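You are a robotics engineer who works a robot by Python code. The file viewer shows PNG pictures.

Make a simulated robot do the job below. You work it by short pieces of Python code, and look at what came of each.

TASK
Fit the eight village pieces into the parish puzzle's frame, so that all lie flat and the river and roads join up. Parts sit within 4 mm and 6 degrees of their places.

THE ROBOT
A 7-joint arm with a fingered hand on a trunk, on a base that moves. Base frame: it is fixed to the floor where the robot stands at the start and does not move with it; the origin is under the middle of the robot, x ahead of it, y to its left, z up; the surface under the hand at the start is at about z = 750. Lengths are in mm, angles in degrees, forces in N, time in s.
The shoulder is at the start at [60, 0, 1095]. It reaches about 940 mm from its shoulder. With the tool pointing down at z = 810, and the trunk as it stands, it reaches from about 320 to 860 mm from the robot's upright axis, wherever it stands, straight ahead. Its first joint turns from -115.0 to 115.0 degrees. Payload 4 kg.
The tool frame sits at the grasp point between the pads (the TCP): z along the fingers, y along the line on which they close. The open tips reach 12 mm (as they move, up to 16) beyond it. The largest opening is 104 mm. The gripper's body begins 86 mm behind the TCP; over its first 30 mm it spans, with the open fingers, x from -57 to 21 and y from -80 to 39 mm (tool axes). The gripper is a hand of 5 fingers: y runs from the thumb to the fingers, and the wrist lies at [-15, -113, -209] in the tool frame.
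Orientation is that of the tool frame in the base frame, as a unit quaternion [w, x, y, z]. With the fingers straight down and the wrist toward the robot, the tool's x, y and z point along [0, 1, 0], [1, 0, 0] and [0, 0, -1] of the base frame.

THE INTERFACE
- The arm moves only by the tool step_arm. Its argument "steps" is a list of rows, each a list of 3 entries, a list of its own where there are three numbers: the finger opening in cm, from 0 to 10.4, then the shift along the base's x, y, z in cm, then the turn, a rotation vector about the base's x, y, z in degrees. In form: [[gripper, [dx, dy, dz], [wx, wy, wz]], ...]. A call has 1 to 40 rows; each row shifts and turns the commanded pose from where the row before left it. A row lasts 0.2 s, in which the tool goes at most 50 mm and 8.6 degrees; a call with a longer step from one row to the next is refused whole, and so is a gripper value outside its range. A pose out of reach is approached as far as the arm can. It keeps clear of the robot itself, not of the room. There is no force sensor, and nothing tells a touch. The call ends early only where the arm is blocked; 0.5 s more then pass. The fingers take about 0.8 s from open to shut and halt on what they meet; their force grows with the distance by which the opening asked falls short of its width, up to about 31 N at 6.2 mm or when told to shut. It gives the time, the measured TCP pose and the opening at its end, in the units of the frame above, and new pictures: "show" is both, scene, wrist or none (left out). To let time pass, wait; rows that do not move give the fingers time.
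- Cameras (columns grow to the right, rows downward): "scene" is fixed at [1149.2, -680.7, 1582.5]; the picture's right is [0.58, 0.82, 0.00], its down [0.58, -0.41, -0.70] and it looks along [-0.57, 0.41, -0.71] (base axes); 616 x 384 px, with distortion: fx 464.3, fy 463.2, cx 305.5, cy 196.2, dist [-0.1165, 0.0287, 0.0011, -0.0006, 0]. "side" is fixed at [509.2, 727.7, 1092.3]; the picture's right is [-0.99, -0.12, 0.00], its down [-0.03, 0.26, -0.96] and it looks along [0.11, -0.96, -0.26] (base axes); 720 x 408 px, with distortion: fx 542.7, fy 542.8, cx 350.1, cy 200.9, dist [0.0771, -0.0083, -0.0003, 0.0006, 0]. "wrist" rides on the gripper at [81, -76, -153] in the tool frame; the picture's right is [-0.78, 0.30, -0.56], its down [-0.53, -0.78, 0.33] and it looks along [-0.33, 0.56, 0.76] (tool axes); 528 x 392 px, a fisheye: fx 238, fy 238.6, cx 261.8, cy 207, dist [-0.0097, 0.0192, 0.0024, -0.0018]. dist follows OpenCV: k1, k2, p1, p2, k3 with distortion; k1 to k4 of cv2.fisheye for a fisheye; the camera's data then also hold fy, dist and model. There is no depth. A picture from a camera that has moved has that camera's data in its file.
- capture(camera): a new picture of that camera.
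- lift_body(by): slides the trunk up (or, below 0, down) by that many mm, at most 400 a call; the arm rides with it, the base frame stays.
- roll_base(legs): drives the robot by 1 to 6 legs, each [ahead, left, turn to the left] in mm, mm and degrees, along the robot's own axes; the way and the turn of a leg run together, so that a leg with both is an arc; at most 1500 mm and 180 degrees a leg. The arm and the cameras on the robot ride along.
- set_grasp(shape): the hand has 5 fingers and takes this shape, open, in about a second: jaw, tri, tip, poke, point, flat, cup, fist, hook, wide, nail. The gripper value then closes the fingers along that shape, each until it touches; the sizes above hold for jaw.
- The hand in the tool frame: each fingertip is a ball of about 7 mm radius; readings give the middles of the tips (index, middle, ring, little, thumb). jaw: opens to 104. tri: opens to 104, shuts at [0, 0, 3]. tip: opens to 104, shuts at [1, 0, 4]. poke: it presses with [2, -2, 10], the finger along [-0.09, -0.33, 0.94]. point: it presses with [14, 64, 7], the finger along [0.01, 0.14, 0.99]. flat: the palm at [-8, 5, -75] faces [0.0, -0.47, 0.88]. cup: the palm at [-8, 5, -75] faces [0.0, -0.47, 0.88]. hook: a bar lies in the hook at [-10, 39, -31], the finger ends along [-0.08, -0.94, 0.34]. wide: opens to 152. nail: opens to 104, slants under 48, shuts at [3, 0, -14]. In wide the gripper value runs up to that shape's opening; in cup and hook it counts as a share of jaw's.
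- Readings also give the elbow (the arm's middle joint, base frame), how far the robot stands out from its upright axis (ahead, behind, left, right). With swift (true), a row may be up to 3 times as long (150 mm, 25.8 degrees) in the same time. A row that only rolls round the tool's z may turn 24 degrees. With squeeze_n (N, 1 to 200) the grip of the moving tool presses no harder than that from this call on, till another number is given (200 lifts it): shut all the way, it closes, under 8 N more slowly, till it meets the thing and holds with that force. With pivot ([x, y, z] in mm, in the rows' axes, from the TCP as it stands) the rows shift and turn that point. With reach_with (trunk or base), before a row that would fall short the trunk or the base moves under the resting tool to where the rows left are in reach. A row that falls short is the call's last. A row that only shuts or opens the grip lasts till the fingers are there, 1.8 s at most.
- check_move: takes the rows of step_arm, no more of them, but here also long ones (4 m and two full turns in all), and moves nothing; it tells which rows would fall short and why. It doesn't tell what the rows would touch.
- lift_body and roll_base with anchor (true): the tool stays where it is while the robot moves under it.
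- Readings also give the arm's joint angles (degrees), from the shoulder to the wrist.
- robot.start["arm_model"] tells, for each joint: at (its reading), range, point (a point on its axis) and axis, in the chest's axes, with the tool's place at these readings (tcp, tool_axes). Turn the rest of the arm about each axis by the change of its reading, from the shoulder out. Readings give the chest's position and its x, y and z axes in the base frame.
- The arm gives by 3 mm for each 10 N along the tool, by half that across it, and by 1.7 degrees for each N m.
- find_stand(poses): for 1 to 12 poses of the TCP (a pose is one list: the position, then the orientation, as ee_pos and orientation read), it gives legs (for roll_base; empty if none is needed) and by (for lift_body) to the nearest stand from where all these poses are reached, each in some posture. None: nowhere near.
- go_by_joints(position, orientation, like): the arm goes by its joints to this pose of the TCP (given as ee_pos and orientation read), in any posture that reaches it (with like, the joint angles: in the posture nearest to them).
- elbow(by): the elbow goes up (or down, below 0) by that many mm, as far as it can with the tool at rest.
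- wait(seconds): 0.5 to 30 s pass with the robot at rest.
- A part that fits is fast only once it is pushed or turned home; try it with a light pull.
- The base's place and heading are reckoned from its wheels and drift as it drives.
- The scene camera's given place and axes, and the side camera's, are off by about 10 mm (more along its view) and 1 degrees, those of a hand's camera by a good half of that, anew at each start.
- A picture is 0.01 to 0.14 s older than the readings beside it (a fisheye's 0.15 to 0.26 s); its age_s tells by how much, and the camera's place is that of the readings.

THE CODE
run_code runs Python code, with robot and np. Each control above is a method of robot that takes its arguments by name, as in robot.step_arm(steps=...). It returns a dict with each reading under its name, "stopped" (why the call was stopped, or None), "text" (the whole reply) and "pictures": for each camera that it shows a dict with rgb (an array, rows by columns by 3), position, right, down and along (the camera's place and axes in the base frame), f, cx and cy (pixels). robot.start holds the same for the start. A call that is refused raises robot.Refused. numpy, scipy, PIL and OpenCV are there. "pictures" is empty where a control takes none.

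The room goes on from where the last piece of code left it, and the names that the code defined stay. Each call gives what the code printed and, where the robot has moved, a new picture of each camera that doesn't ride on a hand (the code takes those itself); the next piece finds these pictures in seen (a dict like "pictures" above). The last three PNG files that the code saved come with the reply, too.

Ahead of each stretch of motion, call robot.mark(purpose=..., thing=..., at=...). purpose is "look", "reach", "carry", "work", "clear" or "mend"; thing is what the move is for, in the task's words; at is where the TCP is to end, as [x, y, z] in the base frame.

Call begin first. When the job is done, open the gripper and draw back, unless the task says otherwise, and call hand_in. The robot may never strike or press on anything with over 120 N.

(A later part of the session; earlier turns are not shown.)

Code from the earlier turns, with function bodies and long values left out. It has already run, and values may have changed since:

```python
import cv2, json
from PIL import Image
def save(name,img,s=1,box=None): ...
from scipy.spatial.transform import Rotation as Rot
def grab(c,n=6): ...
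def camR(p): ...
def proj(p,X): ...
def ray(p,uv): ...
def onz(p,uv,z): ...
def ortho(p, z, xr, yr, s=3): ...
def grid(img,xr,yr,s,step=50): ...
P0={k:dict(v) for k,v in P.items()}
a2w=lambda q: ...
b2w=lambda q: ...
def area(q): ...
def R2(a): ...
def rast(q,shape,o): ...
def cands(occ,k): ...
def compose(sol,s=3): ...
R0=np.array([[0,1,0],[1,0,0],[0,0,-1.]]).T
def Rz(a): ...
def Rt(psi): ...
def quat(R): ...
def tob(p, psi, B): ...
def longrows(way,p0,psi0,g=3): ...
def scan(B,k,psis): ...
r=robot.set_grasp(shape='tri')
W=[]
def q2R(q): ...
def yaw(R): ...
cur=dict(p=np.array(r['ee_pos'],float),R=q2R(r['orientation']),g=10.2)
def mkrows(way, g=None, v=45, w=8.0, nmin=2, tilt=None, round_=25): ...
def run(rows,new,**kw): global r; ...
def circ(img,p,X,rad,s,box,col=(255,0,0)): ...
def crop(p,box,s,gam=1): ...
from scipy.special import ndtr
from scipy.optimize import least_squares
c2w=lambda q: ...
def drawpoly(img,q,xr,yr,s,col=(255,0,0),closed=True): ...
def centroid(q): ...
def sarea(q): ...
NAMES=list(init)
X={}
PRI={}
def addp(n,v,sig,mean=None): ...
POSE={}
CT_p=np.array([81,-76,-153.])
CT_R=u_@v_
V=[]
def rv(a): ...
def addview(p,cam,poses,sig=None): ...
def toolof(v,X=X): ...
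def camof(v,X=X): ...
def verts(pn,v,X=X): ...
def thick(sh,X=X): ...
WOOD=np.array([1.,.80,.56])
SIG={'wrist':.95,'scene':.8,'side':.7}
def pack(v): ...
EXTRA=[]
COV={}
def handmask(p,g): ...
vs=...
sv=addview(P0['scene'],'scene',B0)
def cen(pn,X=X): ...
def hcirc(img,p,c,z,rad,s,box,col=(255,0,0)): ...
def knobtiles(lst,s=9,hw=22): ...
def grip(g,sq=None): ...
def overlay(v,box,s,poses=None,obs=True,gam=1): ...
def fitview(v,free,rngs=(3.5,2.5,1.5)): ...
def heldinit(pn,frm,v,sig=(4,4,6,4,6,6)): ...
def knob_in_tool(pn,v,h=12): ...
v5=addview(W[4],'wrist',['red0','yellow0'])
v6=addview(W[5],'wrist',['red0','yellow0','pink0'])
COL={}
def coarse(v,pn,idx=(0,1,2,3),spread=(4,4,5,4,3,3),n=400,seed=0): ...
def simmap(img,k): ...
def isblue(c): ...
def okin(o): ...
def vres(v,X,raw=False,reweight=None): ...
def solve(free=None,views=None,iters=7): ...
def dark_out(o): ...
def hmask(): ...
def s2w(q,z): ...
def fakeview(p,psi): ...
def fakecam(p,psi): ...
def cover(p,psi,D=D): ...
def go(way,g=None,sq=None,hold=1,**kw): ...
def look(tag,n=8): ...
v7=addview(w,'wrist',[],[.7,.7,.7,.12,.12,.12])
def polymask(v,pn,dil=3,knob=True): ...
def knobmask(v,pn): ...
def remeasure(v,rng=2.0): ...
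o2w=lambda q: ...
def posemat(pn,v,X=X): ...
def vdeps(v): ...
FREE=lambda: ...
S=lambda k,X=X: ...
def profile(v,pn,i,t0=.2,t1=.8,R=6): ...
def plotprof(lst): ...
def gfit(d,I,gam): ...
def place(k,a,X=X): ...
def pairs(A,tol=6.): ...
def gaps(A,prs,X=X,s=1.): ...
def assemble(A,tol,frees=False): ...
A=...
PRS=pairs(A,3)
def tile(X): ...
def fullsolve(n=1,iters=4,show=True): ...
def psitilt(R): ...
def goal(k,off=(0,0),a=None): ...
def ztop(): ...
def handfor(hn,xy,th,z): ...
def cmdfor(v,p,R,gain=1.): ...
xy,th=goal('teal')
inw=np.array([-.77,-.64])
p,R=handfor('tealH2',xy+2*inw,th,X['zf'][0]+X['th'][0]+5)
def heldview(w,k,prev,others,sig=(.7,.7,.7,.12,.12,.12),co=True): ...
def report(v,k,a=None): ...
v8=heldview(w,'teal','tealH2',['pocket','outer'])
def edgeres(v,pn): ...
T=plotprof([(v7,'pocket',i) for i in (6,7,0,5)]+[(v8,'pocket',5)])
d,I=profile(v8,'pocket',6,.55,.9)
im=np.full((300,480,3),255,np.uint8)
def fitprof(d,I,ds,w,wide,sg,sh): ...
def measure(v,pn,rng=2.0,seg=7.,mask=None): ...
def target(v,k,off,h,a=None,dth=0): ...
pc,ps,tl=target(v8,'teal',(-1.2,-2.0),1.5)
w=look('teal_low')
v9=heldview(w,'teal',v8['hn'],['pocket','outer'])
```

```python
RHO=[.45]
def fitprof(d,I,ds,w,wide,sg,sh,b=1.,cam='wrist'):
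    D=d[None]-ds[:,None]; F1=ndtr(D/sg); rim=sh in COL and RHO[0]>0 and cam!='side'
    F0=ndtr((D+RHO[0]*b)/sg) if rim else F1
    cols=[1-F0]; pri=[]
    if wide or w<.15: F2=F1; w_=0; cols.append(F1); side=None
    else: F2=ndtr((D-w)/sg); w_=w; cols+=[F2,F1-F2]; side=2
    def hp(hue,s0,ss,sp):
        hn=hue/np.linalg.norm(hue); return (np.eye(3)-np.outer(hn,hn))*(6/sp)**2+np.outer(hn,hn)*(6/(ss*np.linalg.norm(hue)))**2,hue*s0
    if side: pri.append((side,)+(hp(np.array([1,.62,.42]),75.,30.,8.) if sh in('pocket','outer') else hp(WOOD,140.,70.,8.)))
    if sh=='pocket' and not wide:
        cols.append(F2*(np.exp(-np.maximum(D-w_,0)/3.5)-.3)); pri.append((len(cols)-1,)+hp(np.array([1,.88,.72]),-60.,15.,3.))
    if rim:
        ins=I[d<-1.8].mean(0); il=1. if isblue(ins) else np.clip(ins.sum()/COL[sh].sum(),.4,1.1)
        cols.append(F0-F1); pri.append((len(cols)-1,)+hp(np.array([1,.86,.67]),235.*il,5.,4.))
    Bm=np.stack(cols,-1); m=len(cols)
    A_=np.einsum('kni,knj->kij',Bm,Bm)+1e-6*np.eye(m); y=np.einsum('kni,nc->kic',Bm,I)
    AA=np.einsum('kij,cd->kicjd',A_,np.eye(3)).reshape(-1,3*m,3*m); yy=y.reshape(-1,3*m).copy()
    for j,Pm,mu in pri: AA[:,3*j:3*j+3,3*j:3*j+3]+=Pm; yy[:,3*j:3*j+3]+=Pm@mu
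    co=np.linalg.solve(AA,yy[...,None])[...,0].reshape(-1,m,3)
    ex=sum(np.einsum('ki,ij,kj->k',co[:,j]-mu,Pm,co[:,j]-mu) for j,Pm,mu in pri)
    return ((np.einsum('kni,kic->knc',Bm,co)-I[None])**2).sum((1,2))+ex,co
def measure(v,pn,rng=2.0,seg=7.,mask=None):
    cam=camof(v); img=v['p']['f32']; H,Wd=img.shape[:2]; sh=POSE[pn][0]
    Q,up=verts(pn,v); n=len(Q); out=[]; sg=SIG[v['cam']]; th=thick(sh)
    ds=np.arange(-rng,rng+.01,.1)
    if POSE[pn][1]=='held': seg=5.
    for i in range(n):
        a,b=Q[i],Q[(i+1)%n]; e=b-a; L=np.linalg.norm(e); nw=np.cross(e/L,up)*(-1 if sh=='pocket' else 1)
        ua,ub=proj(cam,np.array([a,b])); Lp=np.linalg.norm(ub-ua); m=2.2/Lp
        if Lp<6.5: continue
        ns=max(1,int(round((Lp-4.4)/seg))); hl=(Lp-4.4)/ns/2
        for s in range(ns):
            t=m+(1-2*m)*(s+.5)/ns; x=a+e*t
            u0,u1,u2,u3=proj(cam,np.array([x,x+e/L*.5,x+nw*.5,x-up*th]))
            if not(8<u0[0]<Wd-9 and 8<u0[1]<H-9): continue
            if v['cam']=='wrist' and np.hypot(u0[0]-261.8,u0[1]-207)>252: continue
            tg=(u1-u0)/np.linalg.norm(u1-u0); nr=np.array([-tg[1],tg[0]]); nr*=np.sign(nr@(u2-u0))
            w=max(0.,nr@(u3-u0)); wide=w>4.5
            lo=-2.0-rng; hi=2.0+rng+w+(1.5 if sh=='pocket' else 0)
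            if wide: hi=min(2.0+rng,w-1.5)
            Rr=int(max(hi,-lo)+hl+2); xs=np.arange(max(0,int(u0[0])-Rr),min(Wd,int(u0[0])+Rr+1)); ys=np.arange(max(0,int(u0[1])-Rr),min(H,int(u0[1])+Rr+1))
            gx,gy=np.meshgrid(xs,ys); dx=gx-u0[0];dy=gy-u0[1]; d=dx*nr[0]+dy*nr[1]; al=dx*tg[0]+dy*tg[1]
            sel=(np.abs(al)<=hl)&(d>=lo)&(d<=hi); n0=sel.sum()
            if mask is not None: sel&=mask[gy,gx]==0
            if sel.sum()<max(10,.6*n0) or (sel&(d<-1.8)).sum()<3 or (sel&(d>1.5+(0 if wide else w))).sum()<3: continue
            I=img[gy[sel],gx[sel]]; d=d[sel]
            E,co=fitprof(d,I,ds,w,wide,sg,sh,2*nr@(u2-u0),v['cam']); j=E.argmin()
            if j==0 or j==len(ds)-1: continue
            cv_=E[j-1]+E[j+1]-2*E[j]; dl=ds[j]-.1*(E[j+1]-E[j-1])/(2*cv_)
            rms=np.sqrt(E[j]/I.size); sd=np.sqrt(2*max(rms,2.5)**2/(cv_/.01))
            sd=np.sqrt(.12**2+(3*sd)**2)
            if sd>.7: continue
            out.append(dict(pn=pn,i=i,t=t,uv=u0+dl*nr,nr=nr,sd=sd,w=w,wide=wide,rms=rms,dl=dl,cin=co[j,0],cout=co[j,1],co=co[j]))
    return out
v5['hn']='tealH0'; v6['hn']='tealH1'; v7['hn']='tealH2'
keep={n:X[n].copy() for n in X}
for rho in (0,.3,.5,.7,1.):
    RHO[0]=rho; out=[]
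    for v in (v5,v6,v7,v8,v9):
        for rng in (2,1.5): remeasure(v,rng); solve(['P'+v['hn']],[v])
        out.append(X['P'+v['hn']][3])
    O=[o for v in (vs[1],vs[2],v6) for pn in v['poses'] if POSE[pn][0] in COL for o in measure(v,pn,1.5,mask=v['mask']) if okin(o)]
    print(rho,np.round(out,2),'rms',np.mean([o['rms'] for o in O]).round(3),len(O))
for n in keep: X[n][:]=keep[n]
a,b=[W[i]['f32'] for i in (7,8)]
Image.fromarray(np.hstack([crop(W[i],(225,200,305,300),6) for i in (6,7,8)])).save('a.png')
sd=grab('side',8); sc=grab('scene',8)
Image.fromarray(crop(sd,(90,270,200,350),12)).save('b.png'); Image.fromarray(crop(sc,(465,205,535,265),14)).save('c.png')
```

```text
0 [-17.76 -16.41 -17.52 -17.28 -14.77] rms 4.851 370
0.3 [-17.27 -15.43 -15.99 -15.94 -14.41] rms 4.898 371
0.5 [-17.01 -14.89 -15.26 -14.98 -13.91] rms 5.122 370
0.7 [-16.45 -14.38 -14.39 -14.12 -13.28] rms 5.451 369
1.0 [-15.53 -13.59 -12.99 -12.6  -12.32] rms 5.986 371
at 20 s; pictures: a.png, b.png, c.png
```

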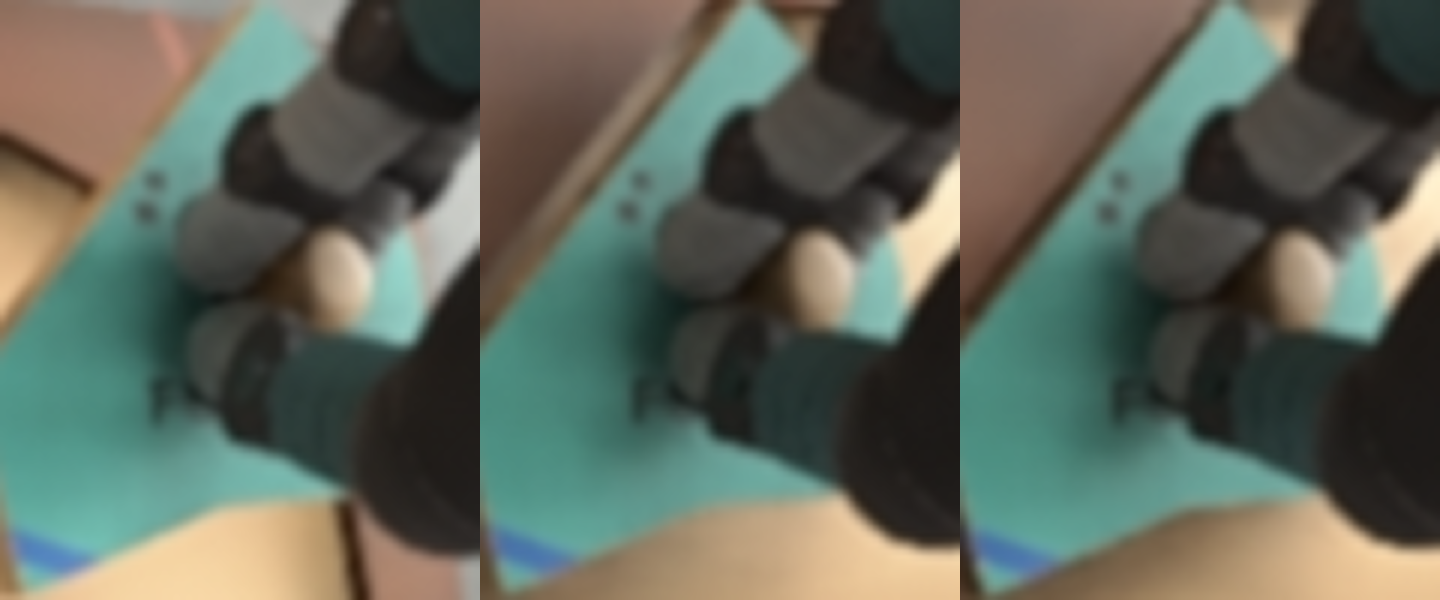

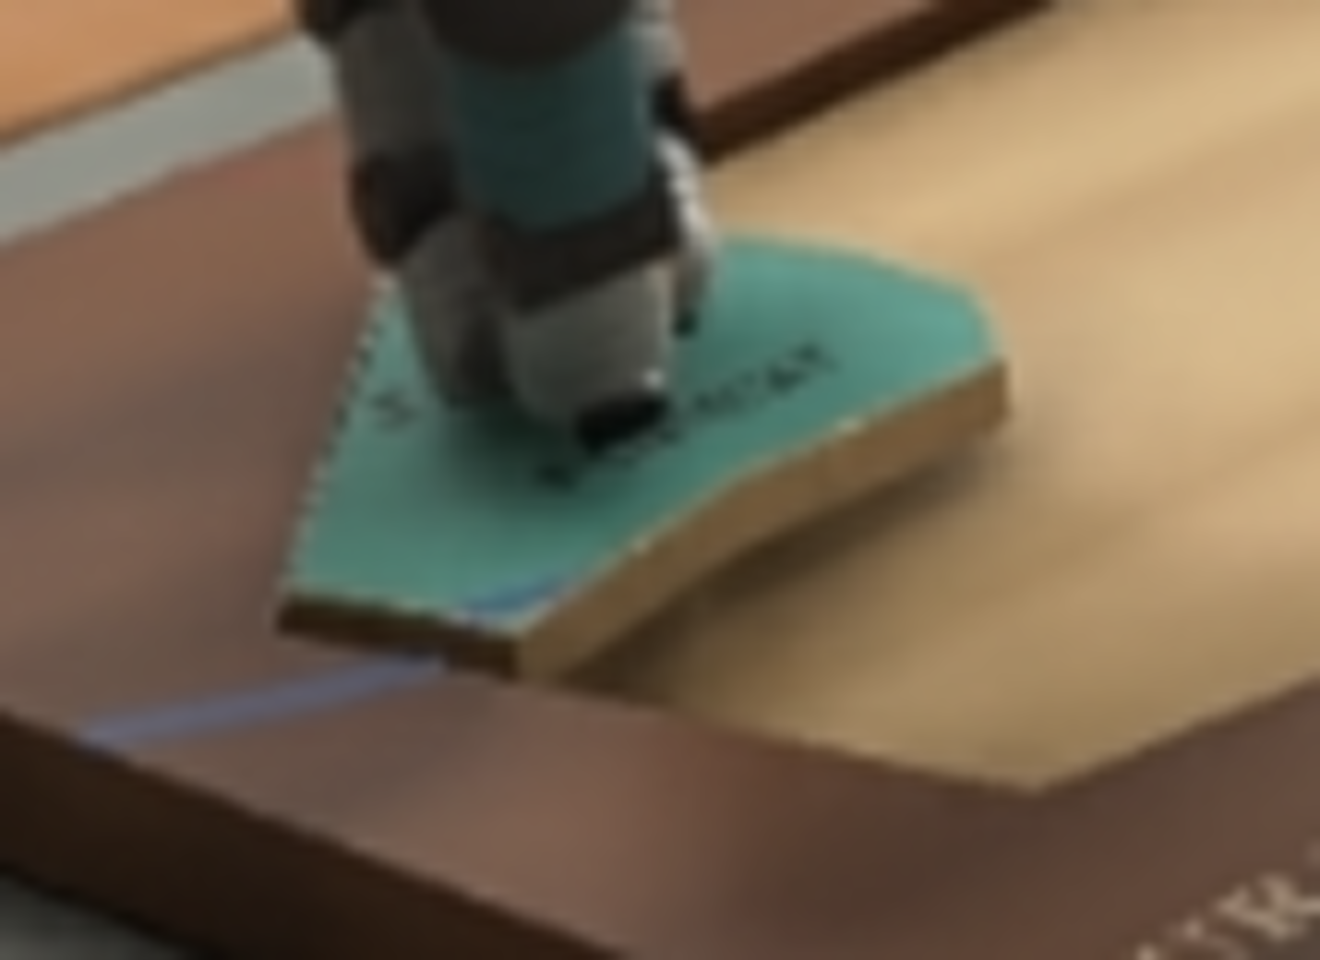

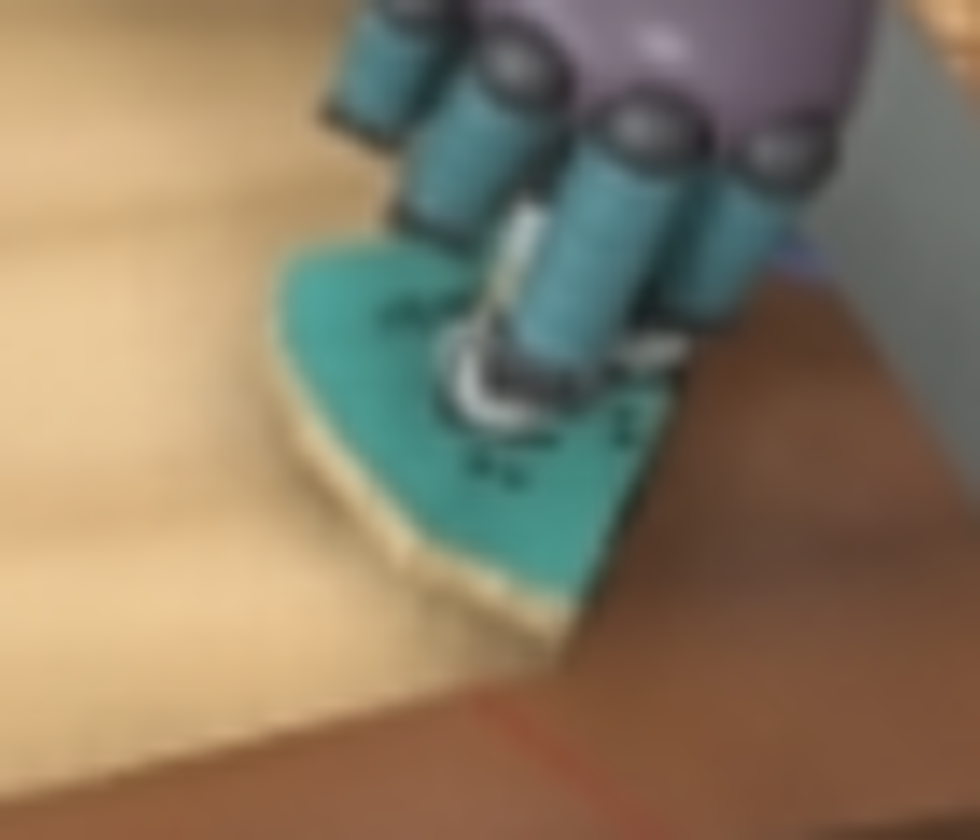

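```python
RHO[0]=.5
sdv=addview(P0['side'],'side',['pocket','outer']); sdv['filt']=okin; sdv['infl']=1.3
Q,_=verts('outer',sdv); print(proj(P0['side'],Q))
pts=np.array([(41,310),(182,364.5),(343,266),(228,237)],float); u=proj(P0['side'],Q); pts=pts[[np.linalg.norm(pts-a,axis=1).argmin() for a in u]]
def f(c):
    Y=dict(X); Y['Cside']=c; return np.r_[(proj(camof(sdv,Y),Q)-pts).ravel()/.7,c/PRI['Cside'][1]]
X['Cside'][:]=least_squares(f,np.zeros(6)).x; print(X['Cside'])
fitview(sdv,['Cside'],(3,2,1.5))
FREE=lambda:[n for n in X if n not in('th','dp','tf')]
_pm2=posemat
def posemat(pn,v,X=X): return _pm2(pn,v.get('tv',v) if POSE[pn][1]=='held' else v,X)
_vd2=vdeps
def vdeps(v): return _vd2(v)|({'V%d'%v['tv']['id']} if 'tv' in v else set())
def handmask3(v,tv):
    # capsules for fingers and palm, seen from a fixed camera
    cam=camof(v); t,R=toolof(tv); m=np.zeros(v['p']['rgb'].shape[:2],np.uint8); ft=np.array(tv['p']['read']['fingertips'])
    segs=[(ft[4],ft[4]+[2,-12,-45],9.5),(ft[4]+[2,-12,-45],[0,-45,-90],16),([-15,-10,-95],[-15,-60,-170],48),([0,0,4],[0,0,-8],10)]
    for i in (0,1): segs+=[(ft[i],ft[i]+[0,17,-22],9),(ft[i]+[0,17,-22],ft[i]+[0,26,-48],10),(ft[i]+[0,26,-48],ft[i]+[0,12,-90],11)]
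    for i in (2,3): segs+=[(ft[i],ft[i]+[0,22,15],11),(ft[i]+[0,22,15],ft[i]+[0,30,-25],11)]
    for a,b,rad in segs:
        Pw=t+np.array([a,b],float)@R.T; u=proj(cam,Pw); rp=rad*cam['f']/np.linalg.norm(Pw[0]-cam['position'])
        cv2.line(m,tuple(np.round(u[0]).astype(int).tolist()),tuple(np.round(u[1]).astype(int).tolist()),1,int(2*rp+2))
    return m
def fixedviews(tv,sd=None,sc=None,extra=()):
    out=[]
    for c,p in (('side',sd),('scene',sc)):
        v=addview(p or grab(c,6),c,[tv['hn']]+list(extra)); v['tv']=tv; v['filt']=okin; v['mask']=handmask3(v,tv); v['infl']=1.5; out.append(v)
    tv['fx']=out; return out
def fit3(tv,rngs=(2.5,1.5,1.5),free=None):
    vv=[tv]+tv['fx']; free=free or ['P'+tv['hn'],'V%d'%tv['id']]
    for rng in rngs:
        for v in vv: remeasure(v,rng)
        solve(free,vv)
    print([(v['cam'],len(v['obs']),np.median(np.abs(vres(v,X,True))).round(2) if v['obs'] else None) for v in vv])
    for n in free: print('  ',n,X[n].round(2),'+-',COV[n].round(2))
fullsolve(2)
fixedviews(v9,sd,sc); fit3(v9); report(v9,'teal')
Image.fromarray(overlay(v9['fx'][0],(90,270,200,350),12)).save('b.png'); Image.fromarray(overlay(v9['fx'][1],(465,205,535,265),14)).save('c.png')
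Image.fromarray(overlay(sdv,(30,225,360,390),4)).save('a.png')
```

```text
[[184.40522858 370.90240309]
 [342.59588557 269.76074909]
 [222.59236873 242.23767665]
 [ 42.00146739 316.24169595]]
[11.44046634  6.18480771  8.60416059  0.08066168  1.04543853  0.24675762]
None n 142 med 0.05
   Cside [5.8  2.84 5.56 0.37 0.38 0.21] +- [0.5  0.5  0.46 0.03 0.04 0.02]
zb [762.69] [0.9]
zf [765.14] [0.94]
gap [0.33 0.59] [0.15 0.16]
Cwrist [ 6.28 -7.74 -1.93  0.05  0.21  0.25] [0.76 0.73 0.95 0.07 0.06 0.06]
Ppocket [7.8912e+02 3.8330e+01 2.4000e-01] [1.11 1.29 0.37]
[('wrist', 109, np.float64(0.07)), ('side', 17, np.float64(0.14)), ('scene', 7, np.float64(0.6))]
   PtealH10 [  3.64  -5.5   27.71 -15.65   2.26   0.16] +- [0.1  0.09 0.1  0.18 0.3  0.23]
   V10 [ 1.05  0.31  0.17 -0.04 -0.02  0.04] +- [0.1  0.05 0.08 0.08 0.06 0.03]
piece - goal [-0.93  0.19] yaw -0.01 height over seat 3.51 corners 2.62 4.41 tool-cmd [ 2.23  1.   -0.71]
at 20 s; pictures: b.png, c.png, a.png
```

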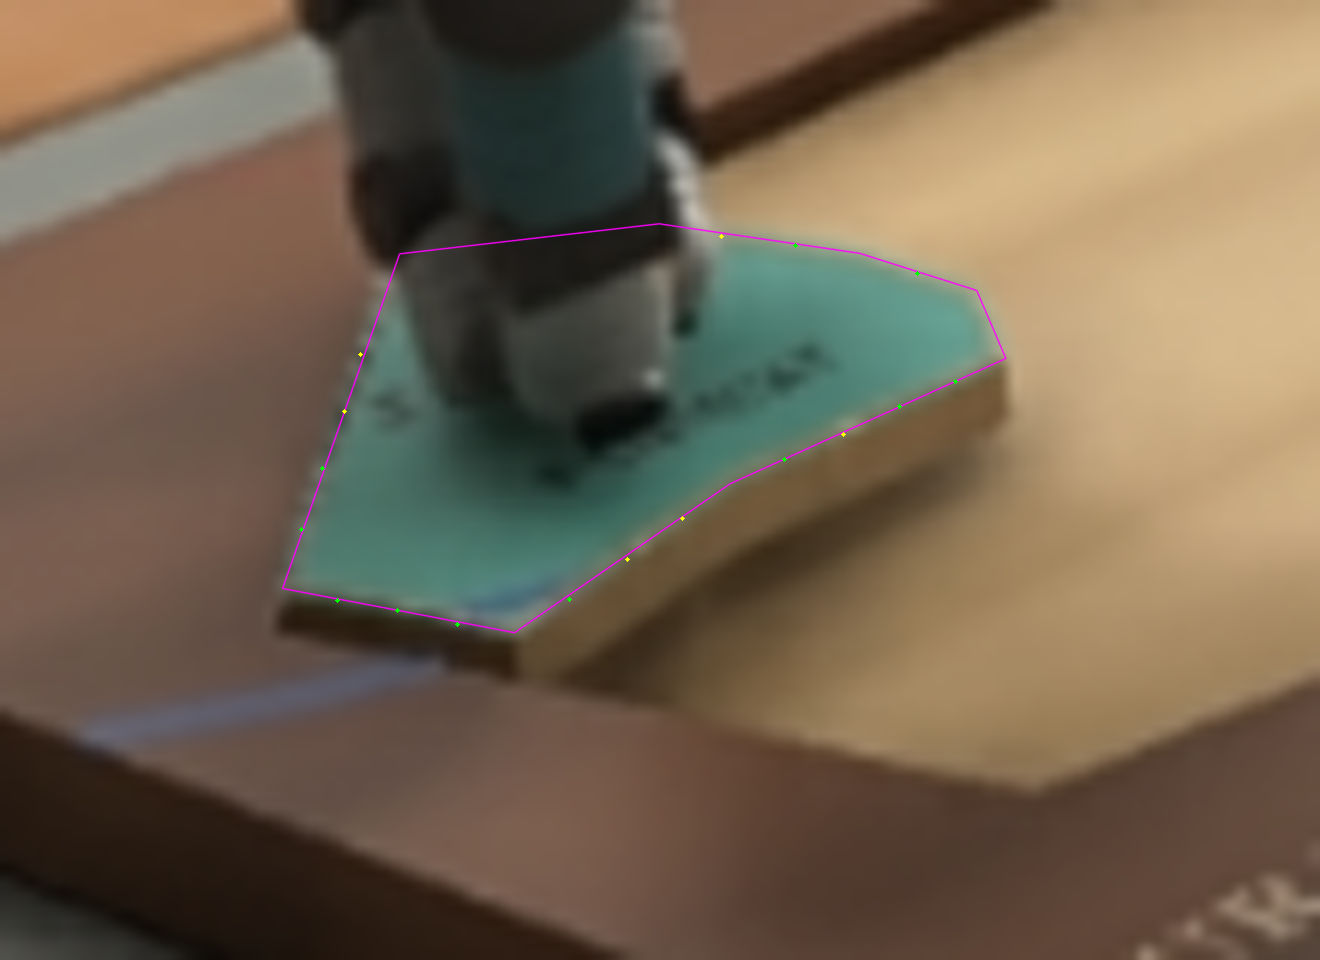

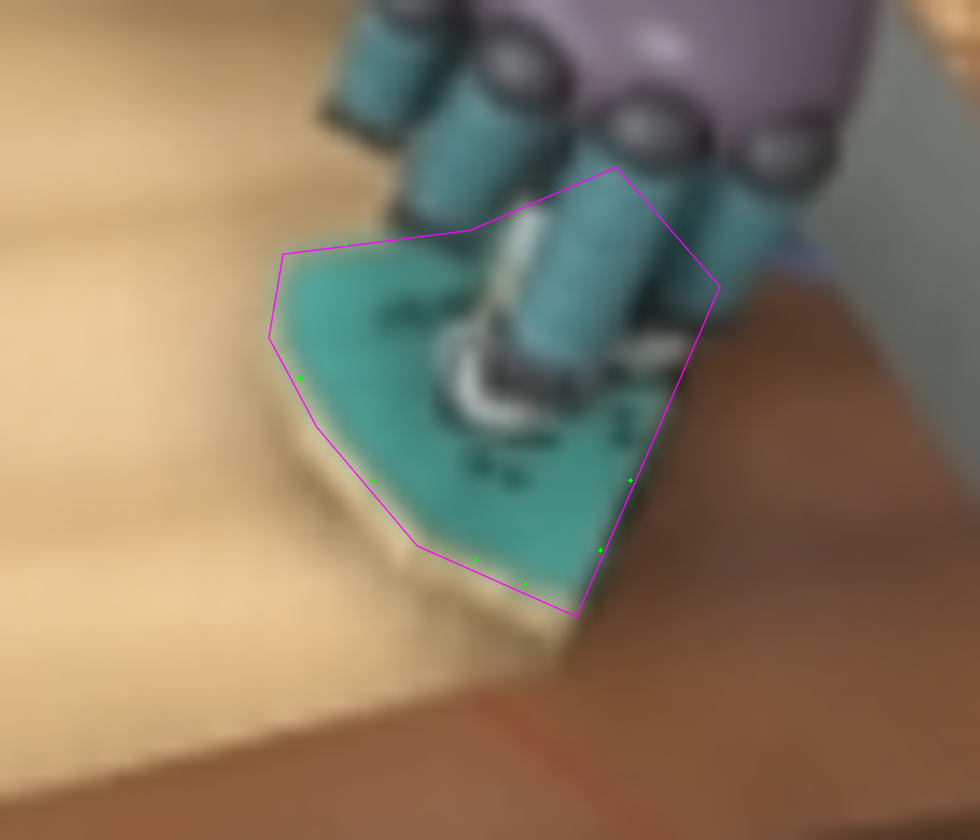

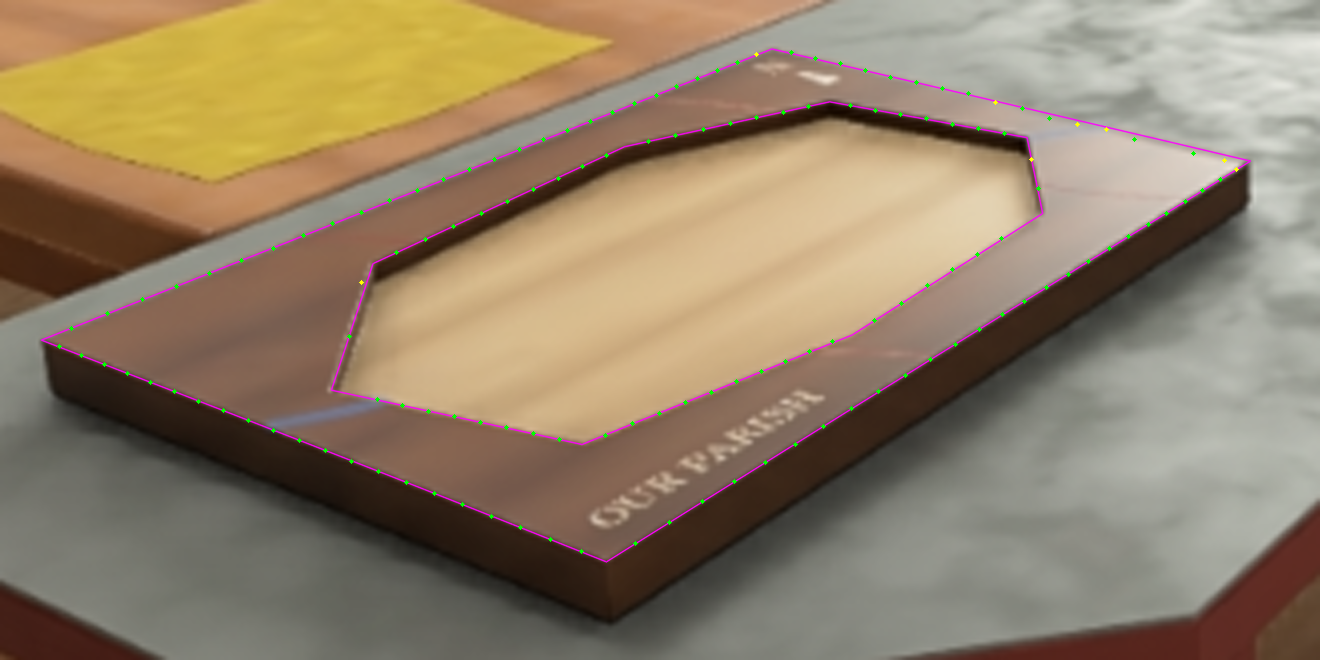

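```python
V.remove(v9['fx'][1]); v9['fx']=v9['fx'][:1]
_av=addview
NV=[20]
def addview(p,cam,poses,sig=None):
    v=dict(p=p,cam=cam,poses=list(poses),id=NV[0],obs=None); NV[0]+=1
    if 'f32' not in p: p['f32']=p['rgb'].astype(np.float32)
    if cam=='wrist':
        v['R']=camR(p).T@CT_R; v['t']=p['position']-v['R']@CT_p
        addp('V%d'%v['id'],np.zeros(6),[.7,.7,.7,.12,.12,.12] if sig is None else sig)
    V.append(v); return v
def fixedviews(tv,extra=()):
    v=addview(grab('side',6),'side',[tv['hn']]+list(extra)); v['tv']=tv; v['filt']=okin; v['mask']=handmask3(v,tv); v['infl']=1.5
    tv['fx']=[v]; return v
fit3(v9); report(v9,'teal')
pc,ps,tl=target(v9,'teal',(.3,.3),-.4); print(pc-cur['p'],ps-cur['psi'],tl)
go([(pc,ps)],tilt=tl,v=4,hold=2); print(r['fingertips'])
w=look('teal_set'); v10=heldview(w,'teal',v9['hn'],['pocket','outer'],co=False); fixedviews(v10); fit3(v10); report(v10,'teal')
Image.fromarray(overlay(v10,(190,170,330,320),7)).save('a.png'); Image.fromarray(crop(v10['fx'][0]['p'],(90,270,200,350),10)).save('b.png')
```

```text
Traceback (most recent call last):
  File "code35", line 2, in <module>
    V.remove(v9['fx'][1]); v9['fx']=v9['fx'][:1]
    ~~~~~~~~^^^^^^^^^^^^^
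ValueError: The truth value of an array with more than one element is ambiguous. Use a.any() or a.all()
at 20 s; pictures: none, as the robot has not moved
```

```python
def dropview(v): V[:]=[a for a in V if a is not v]
dropview(v9['fx'][1]); v9['fx']=v9['fx'][:1]
NV=[20]
def addview(p,cam,poses,sig=None):
    v=dict(p=p,cam=cam,poses=list(poses),id=NV[0],obs=None); NV[0]+=1
    if 'f32' not in p: p['f32']=p['rgb'].astype(np.float32)
    if cam=='wrist':
        v['R']=camR(p).T@CT_R; v['t']=p['position']-v['R']@CT_p
        addp('V%d'%v['id'],np.zeros(6),[.7,.7,.7,.12,.12,.12] if sig is None else sig)
    V.append(v); return v
def fixedviews(tv,extra=()):
    v=addview(grab('side',6),'side',[tv['hn']]+list(extra)); v['tv']=tv; v['filt']=okin; v['mask']=handmask3(v,tv); v['infl']=1.5
    tv['fx']=[v]; return v
fit3(v9); report(v9,'teal')
pc,ps,tl=target(v9,'teal',(.3,.3),-.4); print(pc-cur['p'],ps-cur['psi'],tl)
go([(pc,ps)],tilt=tl,v=4,hold=2); print(r['fingertips'])
w=look('teal_set'); v10=heldview(w,'teal',v9['hn'],['pocket','outer'],co=False); fixedviews(v10); fit3(v10); report(v10,'teal')
Image.fromarray(overlay(v10,(190,170,330,320),7)).save('a.png'); Image.fromarray(crop(v10['fx'][0]['p'],(90,270,200,350),10)).save('b.png')
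```

```text
[('wrist', 108, np.float64(0.07)), ('side', 17, np.float64(0.14))]
   PtealH10 [  3.72  -5.59  27.69 -15.87   2.08   0.31] +- [0.1  0.1  0.11 0.19 0.31 0.24]
   V10 [ 1.13  0.28  0.17 -0.    0.02  0.02] +- [0.1  0.05 0.08 0.08 0.06 0.03]
piece - goal [-0.9   0.05] yaw -0.04 height over seat 3.28 corners 2.17 4.31 tool-cmd [ 2.3   0.97 -0.72]
[ 0.94000405  0.47000442 -3.72496571] 0.022252891203976333 [-1.44415027e+00  1.50170149e+00  7.45606805e-15]
t 21.0 stopped None pos [855.4, 115.5, 782.4] err [1.3  0.31 0.7 ] rot err [0.22 0.03 0.03] w 4.4 J [-66.0, 94.0, -75.1, 38.0, 44.1, 63.0, 70.8]
[[8.2, 3.1, 4.0], [-9.8, 11.4, 4.0], [-25.0, -3.6, -65.5], [-37.2, -6.5, -71.7], [-1.1, -9.6, 2.8]]
teal_set n 33 med 0.064
   PtealH20 [  4.73  -7.22  28.23 -18.06   0.96  -1.15] +- [0.22 0.27 0.15 0.51 0.85 0.35]
teal_set n 107 med 0.061
   V20 [ 0.72 -1.16 -1.31  0.04  0.03  0.04] +- [0.1  0.05 0.08 0.09 0.06 0.03]
[('wrist', 107, np.float64(0.09)), ('side', 19, np.float64(0.31))]
   PtealH20 [  3.73  -5.98  27.81 -15.58   3.36  -0.75] +- [0.12 0.13 0.13 0.22 0.38 0.28]
   V20 [ 0.83 -1.18 -1.28  0.12  0.08  0.02] +- [0.1  0.05 0.08 0.09 0.06 0.03]
piece - goal [-0.16  0.45] yaw 0.05 height over seat 0.28 corners -0.78 1.33 tool-cmd [ 2.19  1.28 -0.32]
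at 21 s; pictures: scene, side, a.png, b.png
```

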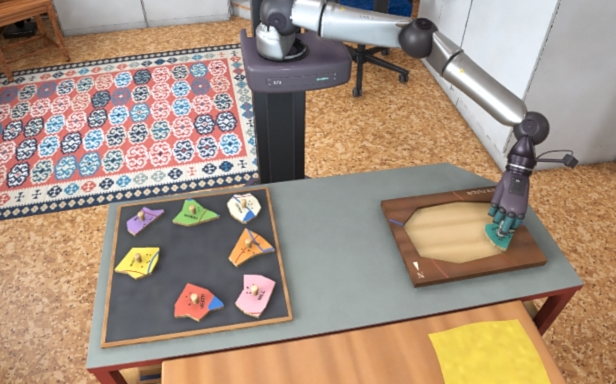

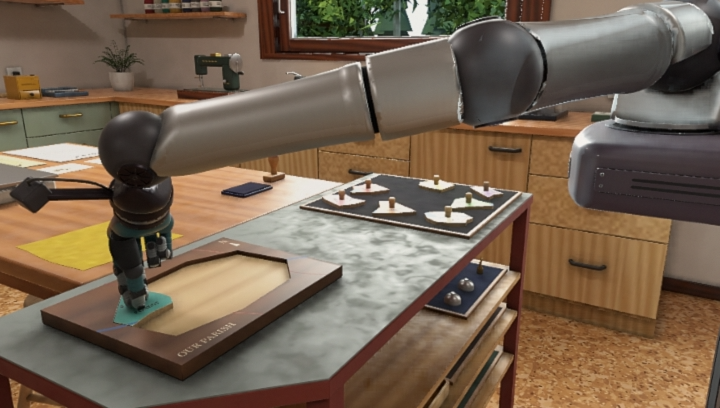

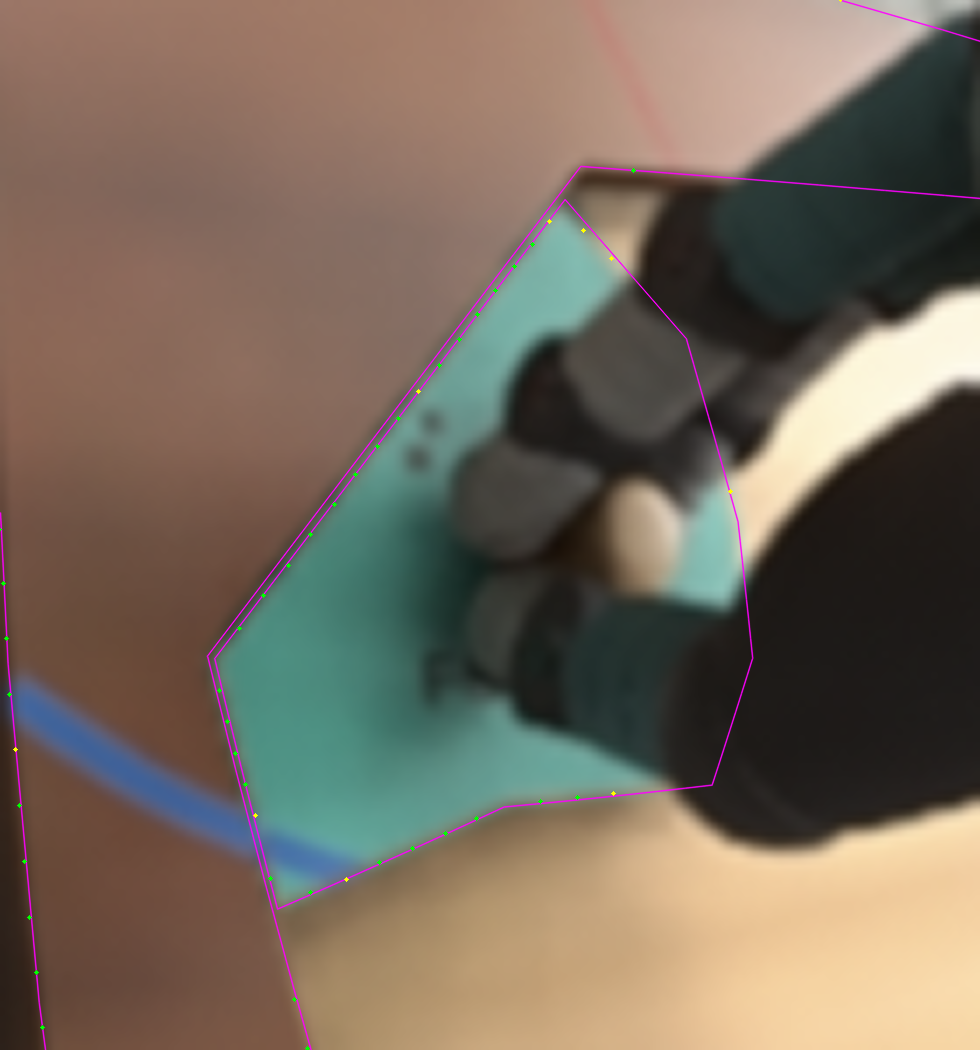

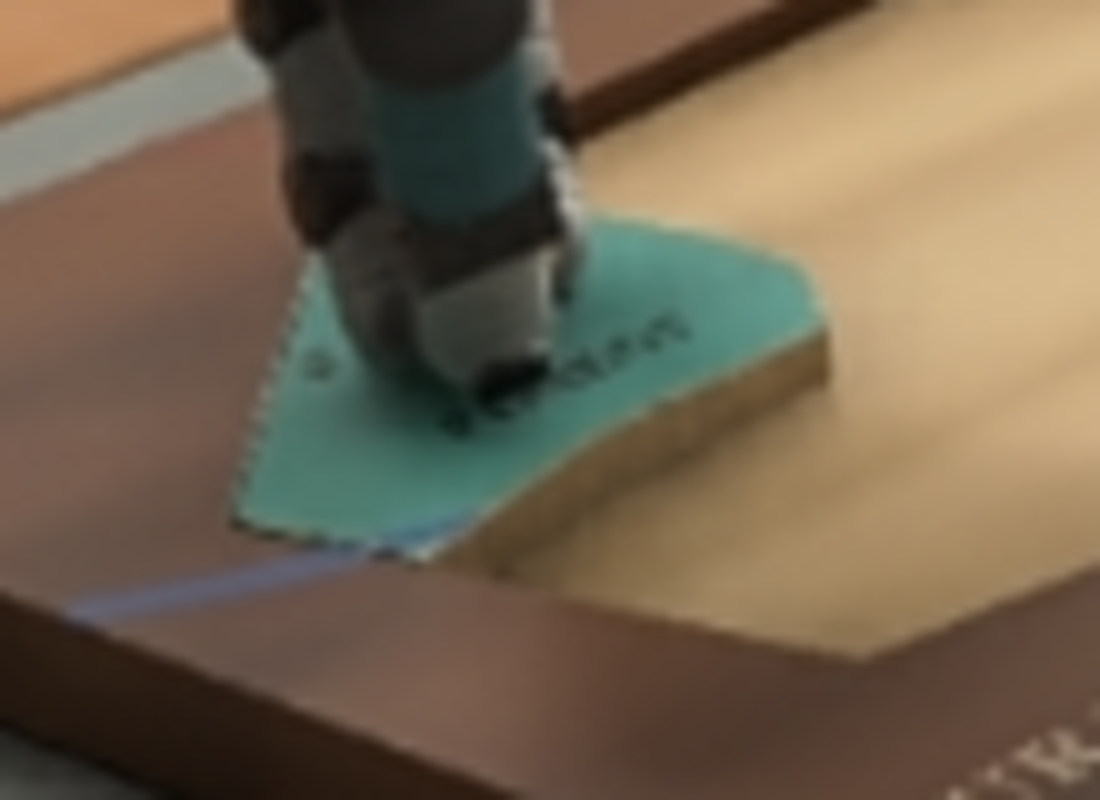

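```python
def release(k,up=42,g=3.4,lean=(0,0),dpsi=0):
    robot.mark(purpose='clear',thing=k+' village piece',at=[float(a) for a in cur['p']+[lean[0],lean[1],up]])
    new=dict(cur); new['g']=g
    rows0=[[g,[0,0,0],[0,0,0]]]; cur.update(new)
    rows,new=mkrows([(cur['p']+[0,0,22],cur['psi']),(cur['p']+[lean[0],lean[1],up],cur['psi']+dpsi)],v=28,tilt=(0,0,0),round_=10)
    rows=rows0+rows+[[g,[0,0,0],[0,0,0]]]
    c=robot.check_move(steps=rows); assert c['text'].startswith('every'),c['text']
    return run(rows,new)
release('teal',up=55,lean=(-22,-45),dpsi=3)
w=look('teal_left'); save('a.png',w['rgb'],2.5)
sd=grab('side',8); Image.fromarray(crop(sd,(90,270,200,350),10)).save('b.png')
```

```text
t 23.7 stopped None pos [833.1, 70.7, 838.1] err [1.   0.51 1.4 ] rot err [-0.04  0.11  0.3 ] w 35.2 J [-72.9, 86.0, -74.1, 60.2, 48.5, 52.8, 54.2]
at 24 s; pictures: scene, side, a.png, b.png
```

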